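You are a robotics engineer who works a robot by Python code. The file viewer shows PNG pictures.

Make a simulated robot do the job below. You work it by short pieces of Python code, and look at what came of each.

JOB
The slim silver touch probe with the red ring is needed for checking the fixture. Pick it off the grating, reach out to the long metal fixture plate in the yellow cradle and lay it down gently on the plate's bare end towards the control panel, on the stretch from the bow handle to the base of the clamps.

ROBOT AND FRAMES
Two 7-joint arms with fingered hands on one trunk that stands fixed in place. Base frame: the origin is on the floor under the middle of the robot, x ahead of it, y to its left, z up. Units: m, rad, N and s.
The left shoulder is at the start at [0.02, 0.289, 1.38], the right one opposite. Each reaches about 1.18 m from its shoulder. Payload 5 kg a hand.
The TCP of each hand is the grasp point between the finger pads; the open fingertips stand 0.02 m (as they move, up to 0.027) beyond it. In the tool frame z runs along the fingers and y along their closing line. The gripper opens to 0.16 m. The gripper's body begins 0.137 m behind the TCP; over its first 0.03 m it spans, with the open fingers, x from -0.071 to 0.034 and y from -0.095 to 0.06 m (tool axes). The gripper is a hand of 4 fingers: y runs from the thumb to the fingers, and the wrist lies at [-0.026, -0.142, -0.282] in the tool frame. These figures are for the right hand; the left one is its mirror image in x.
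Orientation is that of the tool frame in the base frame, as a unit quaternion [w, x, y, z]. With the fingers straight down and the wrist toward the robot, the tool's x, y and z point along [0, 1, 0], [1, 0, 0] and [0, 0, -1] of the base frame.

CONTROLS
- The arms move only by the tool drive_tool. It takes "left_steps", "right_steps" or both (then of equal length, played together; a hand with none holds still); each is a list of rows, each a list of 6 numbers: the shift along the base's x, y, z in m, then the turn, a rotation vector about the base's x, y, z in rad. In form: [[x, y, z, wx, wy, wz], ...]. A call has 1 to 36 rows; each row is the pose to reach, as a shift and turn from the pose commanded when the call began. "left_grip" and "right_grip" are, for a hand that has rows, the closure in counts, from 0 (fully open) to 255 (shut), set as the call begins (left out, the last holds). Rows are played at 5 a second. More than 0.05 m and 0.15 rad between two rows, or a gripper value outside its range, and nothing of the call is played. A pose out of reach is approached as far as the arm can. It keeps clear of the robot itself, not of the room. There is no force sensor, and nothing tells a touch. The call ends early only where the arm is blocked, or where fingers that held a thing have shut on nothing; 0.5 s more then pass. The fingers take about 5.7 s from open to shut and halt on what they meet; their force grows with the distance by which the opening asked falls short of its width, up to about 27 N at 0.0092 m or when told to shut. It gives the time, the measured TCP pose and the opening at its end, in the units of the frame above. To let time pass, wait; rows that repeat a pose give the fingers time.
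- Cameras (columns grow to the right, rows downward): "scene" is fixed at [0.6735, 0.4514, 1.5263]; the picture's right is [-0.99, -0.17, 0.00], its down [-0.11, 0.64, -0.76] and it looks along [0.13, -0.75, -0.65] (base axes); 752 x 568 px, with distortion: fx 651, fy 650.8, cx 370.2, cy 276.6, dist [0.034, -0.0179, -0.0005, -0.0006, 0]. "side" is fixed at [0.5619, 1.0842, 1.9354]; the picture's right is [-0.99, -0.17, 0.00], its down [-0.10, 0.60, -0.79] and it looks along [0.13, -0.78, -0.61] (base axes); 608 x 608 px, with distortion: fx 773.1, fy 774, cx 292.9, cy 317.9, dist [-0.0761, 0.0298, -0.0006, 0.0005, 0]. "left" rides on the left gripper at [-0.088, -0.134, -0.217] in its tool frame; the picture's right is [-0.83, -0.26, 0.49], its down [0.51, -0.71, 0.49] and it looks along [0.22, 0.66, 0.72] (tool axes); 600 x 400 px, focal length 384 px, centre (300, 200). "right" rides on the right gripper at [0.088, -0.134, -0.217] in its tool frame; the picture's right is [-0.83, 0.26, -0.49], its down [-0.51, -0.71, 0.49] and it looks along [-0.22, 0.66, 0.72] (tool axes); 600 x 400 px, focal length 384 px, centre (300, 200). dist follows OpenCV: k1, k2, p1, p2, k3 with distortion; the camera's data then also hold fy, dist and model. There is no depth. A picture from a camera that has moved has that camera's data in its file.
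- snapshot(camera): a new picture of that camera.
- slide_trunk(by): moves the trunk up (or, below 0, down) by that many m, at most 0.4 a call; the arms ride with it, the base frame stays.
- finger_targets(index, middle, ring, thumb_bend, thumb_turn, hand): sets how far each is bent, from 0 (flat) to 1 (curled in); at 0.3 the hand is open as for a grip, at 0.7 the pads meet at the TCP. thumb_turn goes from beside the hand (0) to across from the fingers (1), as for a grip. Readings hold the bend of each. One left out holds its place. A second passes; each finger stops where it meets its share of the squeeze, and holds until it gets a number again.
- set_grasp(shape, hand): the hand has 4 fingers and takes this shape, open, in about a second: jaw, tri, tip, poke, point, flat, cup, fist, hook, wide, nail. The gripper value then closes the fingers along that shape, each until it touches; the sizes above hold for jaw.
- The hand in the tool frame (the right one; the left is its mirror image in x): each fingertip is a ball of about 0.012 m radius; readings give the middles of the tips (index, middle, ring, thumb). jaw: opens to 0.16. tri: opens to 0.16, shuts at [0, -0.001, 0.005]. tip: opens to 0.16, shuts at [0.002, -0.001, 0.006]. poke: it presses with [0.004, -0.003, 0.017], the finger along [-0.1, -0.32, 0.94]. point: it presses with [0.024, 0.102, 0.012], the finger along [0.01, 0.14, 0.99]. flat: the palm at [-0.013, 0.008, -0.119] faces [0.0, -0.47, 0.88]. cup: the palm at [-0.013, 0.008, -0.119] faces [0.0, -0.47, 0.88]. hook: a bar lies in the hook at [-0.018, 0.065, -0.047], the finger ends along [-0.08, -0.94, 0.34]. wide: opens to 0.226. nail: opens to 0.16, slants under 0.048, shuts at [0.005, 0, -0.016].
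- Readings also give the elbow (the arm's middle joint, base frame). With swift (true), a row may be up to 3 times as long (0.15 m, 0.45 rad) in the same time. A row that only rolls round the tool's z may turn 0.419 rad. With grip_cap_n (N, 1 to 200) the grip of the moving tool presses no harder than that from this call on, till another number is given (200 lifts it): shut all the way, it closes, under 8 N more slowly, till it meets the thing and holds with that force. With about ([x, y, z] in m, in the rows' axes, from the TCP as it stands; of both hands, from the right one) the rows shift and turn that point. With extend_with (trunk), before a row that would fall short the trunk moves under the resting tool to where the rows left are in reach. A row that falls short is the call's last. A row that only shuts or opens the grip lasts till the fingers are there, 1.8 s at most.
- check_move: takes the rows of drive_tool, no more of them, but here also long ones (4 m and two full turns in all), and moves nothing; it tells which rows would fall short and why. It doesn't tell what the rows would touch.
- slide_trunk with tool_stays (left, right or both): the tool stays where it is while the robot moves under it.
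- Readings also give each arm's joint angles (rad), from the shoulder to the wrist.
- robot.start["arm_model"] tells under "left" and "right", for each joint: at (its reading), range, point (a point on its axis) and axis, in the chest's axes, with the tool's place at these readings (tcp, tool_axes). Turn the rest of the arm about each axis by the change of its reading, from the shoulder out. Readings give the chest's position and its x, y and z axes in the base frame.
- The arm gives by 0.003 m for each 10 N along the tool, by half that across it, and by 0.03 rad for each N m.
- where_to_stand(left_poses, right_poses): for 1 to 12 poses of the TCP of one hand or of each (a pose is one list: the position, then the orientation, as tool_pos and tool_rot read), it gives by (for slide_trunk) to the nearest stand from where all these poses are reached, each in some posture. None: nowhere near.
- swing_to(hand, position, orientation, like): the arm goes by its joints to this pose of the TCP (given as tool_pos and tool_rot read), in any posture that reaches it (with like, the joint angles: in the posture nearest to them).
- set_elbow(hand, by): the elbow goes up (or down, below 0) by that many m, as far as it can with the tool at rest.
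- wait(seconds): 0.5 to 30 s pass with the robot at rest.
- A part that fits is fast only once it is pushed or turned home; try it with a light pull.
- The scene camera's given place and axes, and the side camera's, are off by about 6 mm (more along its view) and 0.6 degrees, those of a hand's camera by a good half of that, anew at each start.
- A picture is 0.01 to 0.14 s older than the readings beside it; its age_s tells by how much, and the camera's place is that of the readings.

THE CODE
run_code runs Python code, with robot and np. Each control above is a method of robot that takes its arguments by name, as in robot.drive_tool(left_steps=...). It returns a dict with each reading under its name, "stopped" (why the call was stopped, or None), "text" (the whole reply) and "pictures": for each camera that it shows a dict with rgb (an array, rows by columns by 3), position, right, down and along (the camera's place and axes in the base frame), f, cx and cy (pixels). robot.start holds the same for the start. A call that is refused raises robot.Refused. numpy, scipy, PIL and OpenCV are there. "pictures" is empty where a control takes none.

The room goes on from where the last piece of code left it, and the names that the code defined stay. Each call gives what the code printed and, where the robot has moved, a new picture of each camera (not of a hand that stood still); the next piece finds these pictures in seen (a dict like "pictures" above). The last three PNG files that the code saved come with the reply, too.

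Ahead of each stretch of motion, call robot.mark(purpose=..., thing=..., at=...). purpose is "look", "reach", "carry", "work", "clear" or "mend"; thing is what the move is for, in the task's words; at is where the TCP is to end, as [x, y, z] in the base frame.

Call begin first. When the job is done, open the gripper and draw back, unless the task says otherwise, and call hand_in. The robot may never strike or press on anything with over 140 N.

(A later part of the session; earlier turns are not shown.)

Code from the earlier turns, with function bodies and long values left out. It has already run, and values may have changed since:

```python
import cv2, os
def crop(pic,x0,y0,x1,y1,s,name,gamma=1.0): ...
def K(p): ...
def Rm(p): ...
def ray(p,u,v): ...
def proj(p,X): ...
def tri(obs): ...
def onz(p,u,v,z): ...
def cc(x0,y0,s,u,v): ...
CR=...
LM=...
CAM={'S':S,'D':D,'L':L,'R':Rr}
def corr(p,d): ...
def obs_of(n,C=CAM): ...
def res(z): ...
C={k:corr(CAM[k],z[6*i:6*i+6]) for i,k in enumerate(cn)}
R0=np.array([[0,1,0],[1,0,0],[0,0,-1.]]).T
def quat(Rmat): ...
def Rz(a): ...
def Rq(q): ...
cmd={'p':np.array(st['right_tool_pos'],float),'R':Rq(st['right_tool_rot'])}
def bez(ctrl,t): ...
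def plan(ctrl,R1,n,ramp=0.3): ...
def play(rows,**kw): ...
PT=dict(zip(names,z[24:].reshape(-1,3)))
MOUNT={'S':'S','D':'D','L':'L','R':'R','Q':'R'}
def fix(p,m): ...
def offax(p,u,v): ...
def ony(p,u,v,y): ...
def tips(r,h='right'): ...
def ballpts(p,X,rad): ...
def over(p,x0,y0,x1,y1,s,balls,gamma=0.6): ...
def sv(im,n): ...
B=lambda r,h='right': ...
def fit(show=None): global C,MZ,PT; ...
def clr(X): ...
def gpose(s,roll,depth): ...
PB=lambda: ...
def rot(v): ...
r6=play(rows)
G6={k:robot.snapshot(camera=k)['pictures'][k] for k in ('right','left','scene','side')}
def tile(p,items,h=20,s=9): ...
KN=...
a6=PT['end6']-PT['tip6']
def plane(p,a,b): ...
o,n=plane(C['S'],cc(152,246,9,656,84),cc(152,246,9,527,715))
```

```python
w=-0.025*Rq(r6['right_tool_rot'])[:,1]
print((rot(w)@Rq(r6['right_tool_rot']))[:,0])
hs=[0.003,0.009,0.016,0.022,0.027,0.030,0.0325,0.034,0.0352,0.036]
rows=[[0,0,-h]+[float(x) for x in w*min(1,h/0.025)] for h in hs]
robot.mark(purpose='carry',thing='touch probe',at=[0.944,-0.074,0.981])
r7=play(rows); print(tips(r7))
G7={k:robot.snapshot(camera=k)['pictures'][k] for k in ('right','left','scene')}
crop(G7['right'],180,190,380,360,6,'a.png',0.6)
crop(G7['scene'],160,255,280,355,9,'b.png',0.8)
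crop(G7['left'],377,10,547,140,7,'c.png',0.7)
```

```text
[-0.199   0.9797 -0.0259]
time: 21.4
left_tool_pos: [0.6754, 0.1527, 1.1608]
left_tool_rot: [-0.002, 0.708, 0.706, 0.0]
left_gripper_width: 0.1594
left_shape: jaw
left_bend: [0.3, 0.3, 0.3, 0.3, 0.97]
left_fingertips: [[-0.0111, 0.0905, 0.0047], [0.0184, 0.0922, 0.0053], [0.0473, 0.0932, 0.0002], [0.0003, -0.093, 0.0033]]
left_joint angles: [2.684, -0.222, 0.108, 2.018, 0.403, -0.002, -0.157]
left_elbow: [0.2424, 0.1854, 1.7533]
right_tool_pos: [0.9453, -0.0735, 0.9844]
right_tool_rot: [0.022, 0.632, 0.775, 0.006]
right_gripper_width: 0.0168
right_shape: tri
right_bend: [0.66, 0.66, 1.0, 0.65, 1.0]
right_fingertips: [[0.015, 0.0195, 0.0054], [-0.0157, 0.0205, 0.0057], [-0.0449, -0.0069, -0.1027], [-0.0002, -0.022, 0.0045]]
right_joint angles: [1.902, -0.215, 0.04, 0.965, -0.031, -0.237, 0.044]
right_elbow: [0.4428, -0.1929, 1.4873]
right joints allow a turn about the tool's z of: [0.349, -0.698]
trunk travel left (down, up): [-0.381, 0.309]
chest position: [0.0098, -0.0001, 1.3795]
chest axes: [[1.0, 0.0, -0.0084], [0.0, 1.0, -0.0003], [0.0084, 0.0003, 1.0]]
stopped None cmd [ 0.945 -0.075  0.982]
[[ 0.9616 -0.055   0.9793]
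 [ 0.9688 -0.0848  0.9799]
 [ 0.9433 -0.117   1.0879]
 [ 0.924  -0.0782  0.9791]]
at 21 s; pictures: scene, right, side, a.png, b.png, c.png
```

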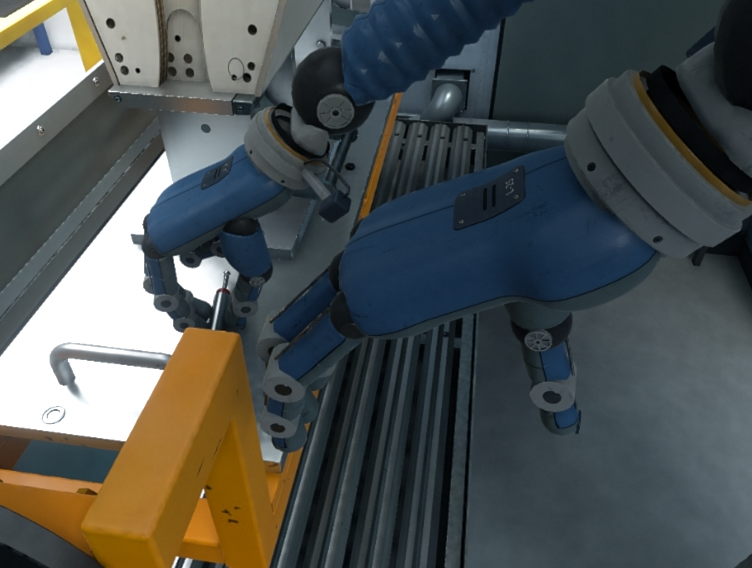

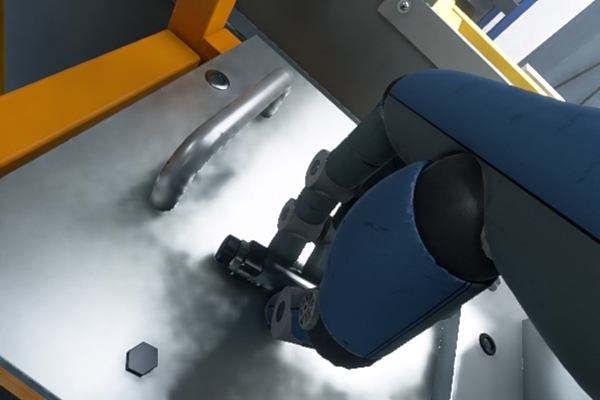

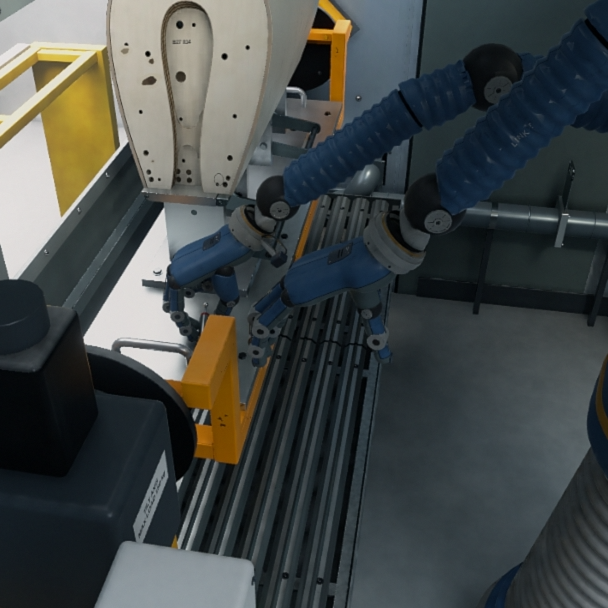

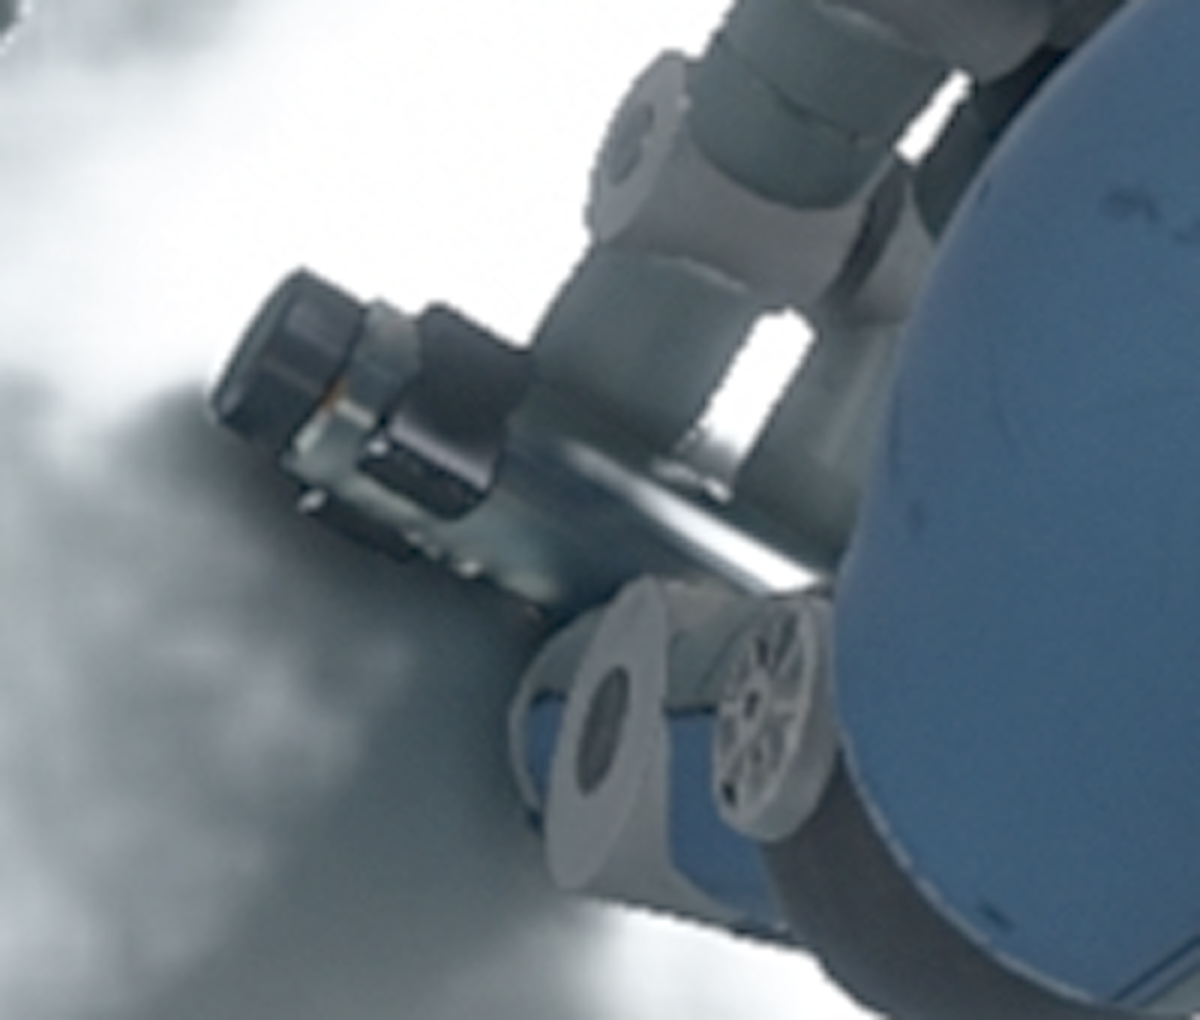

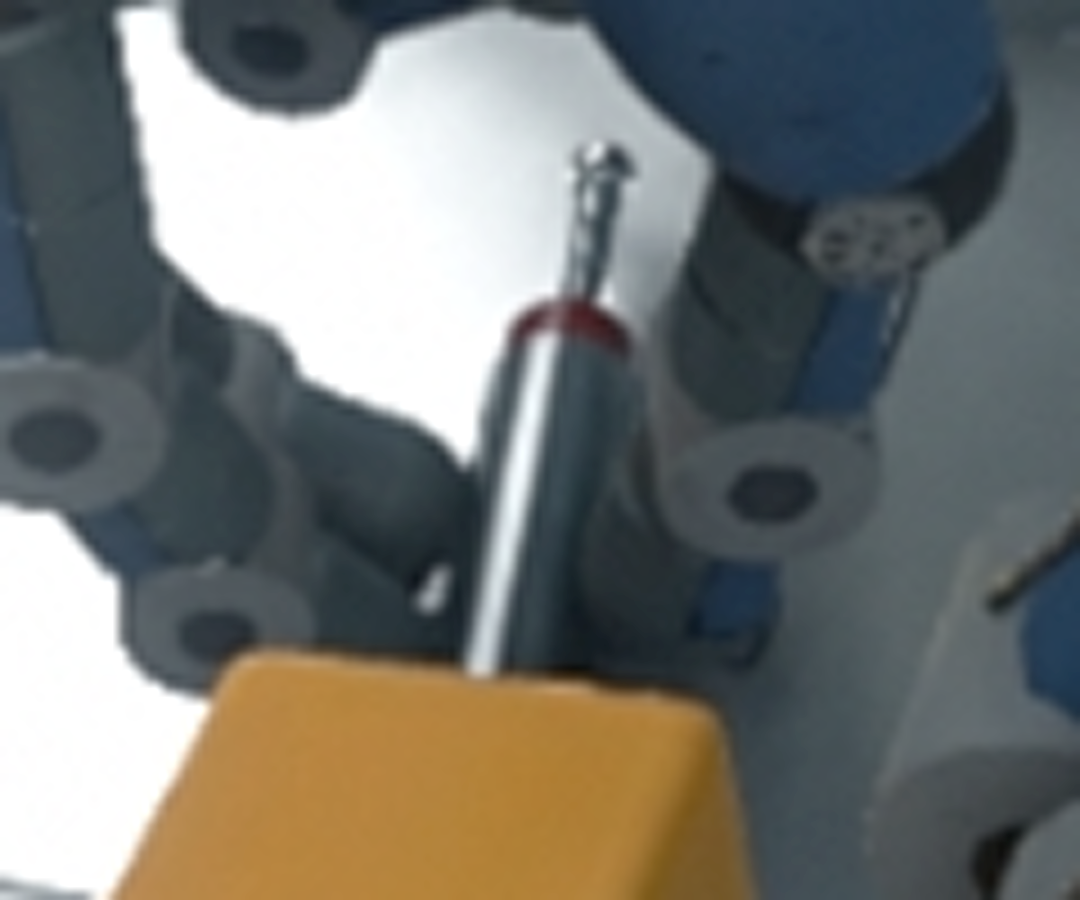

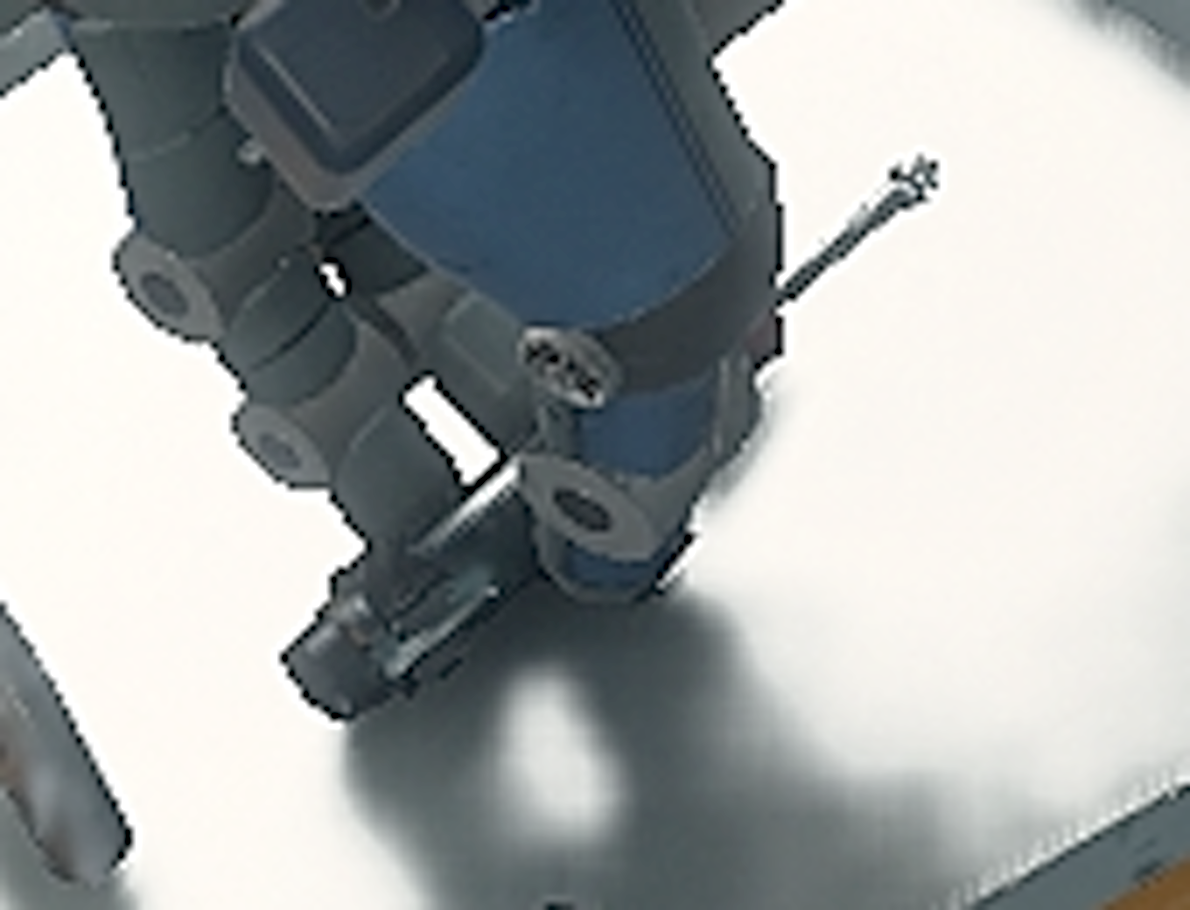

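```python
def align(pnew,pref,cref,pts,h=9):
    # carry the fitted pose of an earlier view over to a new one from the same resting camera
    a=cv2.cvtColor(pref['rgb'],cv2.COLOR_RGB2GRAY); b=cv2.cvtColor(pnew['rgb'],cv2.COLOR_RGB2GRAY); sh=[]
    for n in pts:
        u,v=np.round(proj(cref,PT[n])[0]).astype(int)
        t=cv2.resize(a[v-h:v+h,u-h:u+h],None,fx=8,fy=8,interpolation=cv2.INTER_CUBIC); s=cv2.resize(b[v-h-3:v+h+3,u-h-3:u+h+3],None,fx=8,fy=8,interpolation=cv2.INTER_CUBIC)
        m=cv2.matchTemplate(s,t,cv2.TM_CCOEFF_NORMED); _,mx,_,l=cv2.minMaxLoc(m); sh.append((np.array(l)-24)/8)
    return np.array(sh)
sh=align(G7['left'],G6['left'],C['V'],['ringhole','pc_top','bb1','h5']); print(sh); s0=np.median(sh,0)
t7=tri([(C['S'],*cc(160,255,9,602,170)),(C['V'],*(np.array(cc(377,10,7,917,181))-s0))]); print(t7)
o,r=ray(C['V'],*(np.array(cc(377,10,7,312,685))-s0))
o1,n=plane(C['S'],cc(160,255,9,602,170),cc(160,255,9,505,660)); print(o+r*((o1-o)@n)/(r@n))
```

```text
[[ 0.125  0.   ]
 [ 0.    -0.125]
 [ 0.     0.   ]
 [ 0.     0.   ]]
(array([ 0.9632, -0.1646,  0.9743]), [array([0. , 0.1]), array([-0. , -0.2])])
[ 0.9342 -0.0206  0.9748]
at 21 s; pictures: none, as the robot has not moved
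```

```python
back=np.array([0.73,-0.17,1.12])
robot.mark(purpose='clear',thing='touch probe',at=[float(x) for x in back])
r8=play([[0,0,h,0,0,0] for h in (0.0001,0.0003,0.0008,0.0018,0.003,0.005)],right_grip=170)
if r8['right_gripper_width']>0.04 and r8['stopped'] is None:
    rows=plan([cmd['p']+[0,0,0.09],cmd['p']+[0,0,0.13],cmd['p']+[-0.08,-0.02,0.135],back],Rz(0.2)@R0,14,0.35)
    r9=play(rows)
G9={k:robot.snapshot(camera=k)['pictures'][k] for k in ('right','left','scene')}
crop(G9['scene'],40,200,320,450,4,'b.png',0.9)
crop(G9['left'],290,0,600,230,4,'c.png',0.9)
```

```text
time: 24.2
left_tool_pos: [0.6756, 0.1528, 1.1607]
left_tool_rot: [-0.002, 0.707, 0.707, 0.0]
left_gripper_width: 0.1594
left_shape: jaw
left_bend: [0.3, 0.3, 0.3, 0.3, 0.97]
left_fingertips: [[-0.0111, 0.0905, 0.0047], [0.0184, 0.0922, 0.0053], [0.0473, 0.0932, 0.0002], [0.0003, -0.093, 0.0033]]
left_joint angles: [2.684, -0.222, 0.108, 2.019, 0.403, 0.0, -0.157]
left_elbow: [0.2424, 0.1854, 1.7533]
right_tool_pos: [0.9455, -0.0753, 0.9877]
right_tool_rot: [0.022, 0.632, 0.775, 0.007]
right_gripper_width: 0.053
right_shape: tri
right_bend: [0.57, 0.57, 0.95, 0.57, 1.0]
right_fingertips: [[0.0153, 0.0393, 0.0065], [-0.0148, 0.0395, 0.0075], [-0.045, -0.0107, -0.087], [-0.0001, -0.0408, 0.0034]]
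right_joint angles: [1.908, -0.216, 0.04, 0.972, -0.031, -0.234, 0.045]
right_elbow: [0.4443, -0.1911, 1.4919]
right joints allow a turn about the tool's z of: [0.349, -0.698]
trunk travel left (down, up): [-0.381, 0.309]
chest position: [0.0124, 0.0002, 1.3787]
chest axes: [[1.0, 0.0, -0.0088], [0.0, 1.0, -0.0003], [0.0088, 0.0003, 1.0]]
stopped None cmd [ 0.945 -0.075  0.987]
time: 27.9
left_tool_pos: [0.6749, 0.1516, 1.1606]
left_tool_rot: [-0.002, 0.708, 0.706, 0.0]
left_gripper_width: 0.1594
left_shape: jaw
left_bend: [0.3, 0.3, 0.3, 0.3, 0.97]
left_fingertips: [[-0.0111, 0.0905, 0.0047], [0.0184, 0.0922, 0.0053], [0.0473, 0.0932, 0.0002], [0.0003, -0.093, 0.0033]]
left_joint angles: [2.681, -0.222, 0.106, 2.014, 0.401, -0.003, -0.157]
left_elbow: [0.2443, 0.187, 1.7535]
right_tool_pos: [0.7282, -0.1693, 1.1186]
right_tool_rot: [0.0, 0.633, 0.774, 0.001]
right_gripper_width: 0.0534
right_shape: tri
right_bend: [0.57, 0.57, 0.95, 0.56, 1.0]
right_fingertips: [[0.0153, 0.0393, 0.0065], [-0.0148, 0.0395, 0.0075], [-0.045, -0.0107, -0.087], [-0.0002, -0.0392, 0.005]]
right_joint angles: [2.499, -0.021, 0.131, 1.866, -0.058, 0.017, -0.044]
right_elbow: [0.3151, -0.2787, 1.7167]
right joints allow a turn about the tool's z of: [0.349, -2.618]
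trunk travel left (down, up): [-0.381, 0.309]
chest position: [0.0112, -0.0007, 1.3802]
chest axes: [[1.0, 0.0, -0.0074], [0.0, 1.0, 0.0004], [0.0074, -0.0004, 1.0]]
stopped None cmd [ 0.73 -0.17  1.12]
at 28 s; pictures: scene, right, side, b.png, c.png
```

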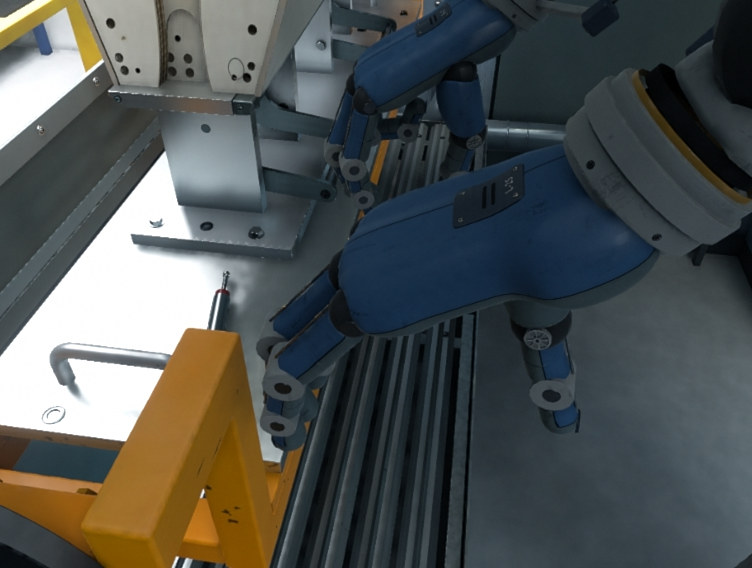

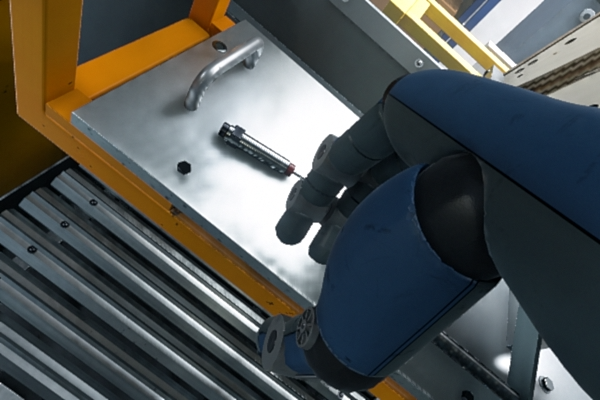

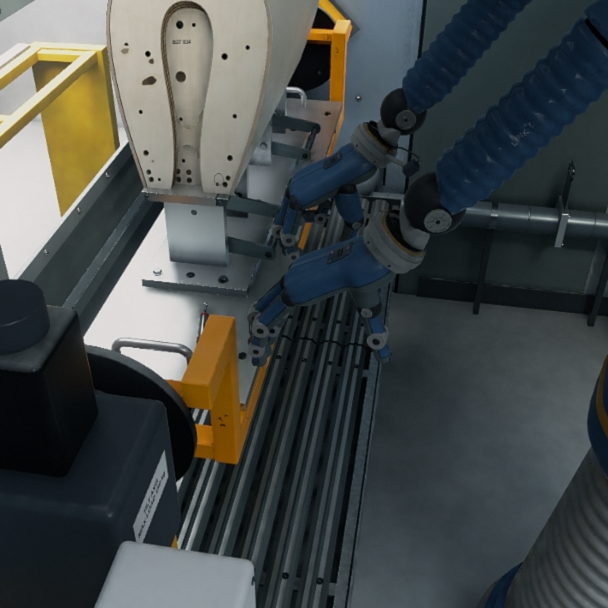

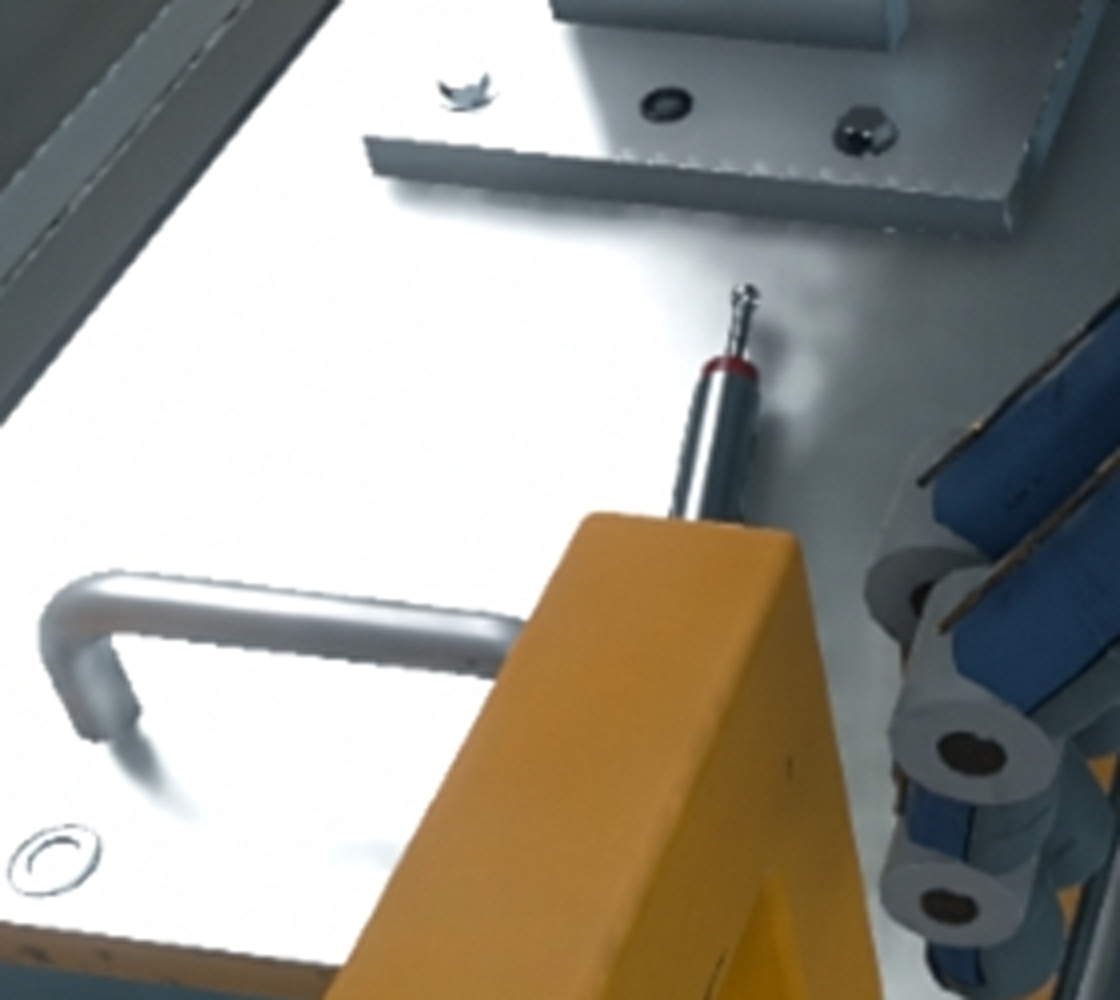

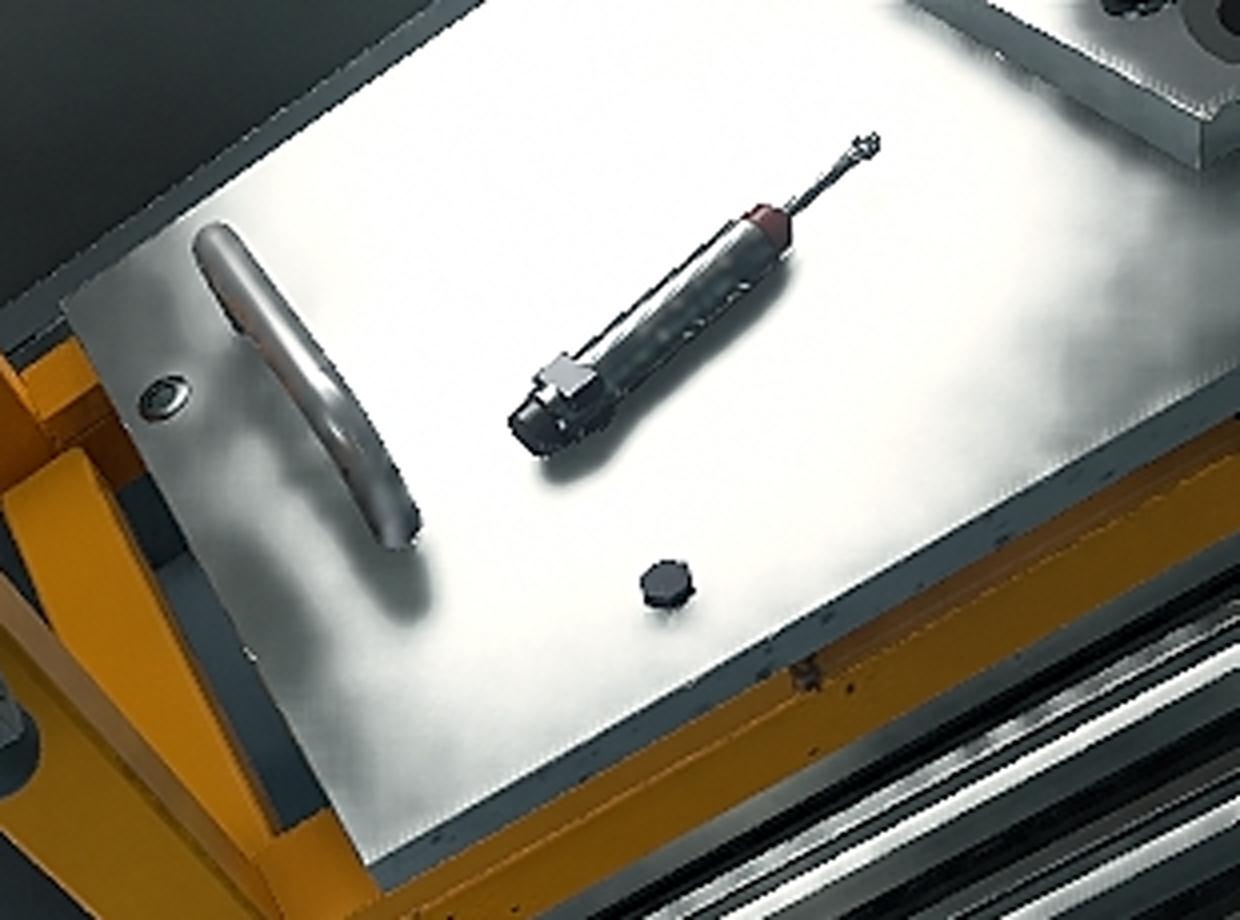

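Request:
hand_in()

```text
Handed in.
```

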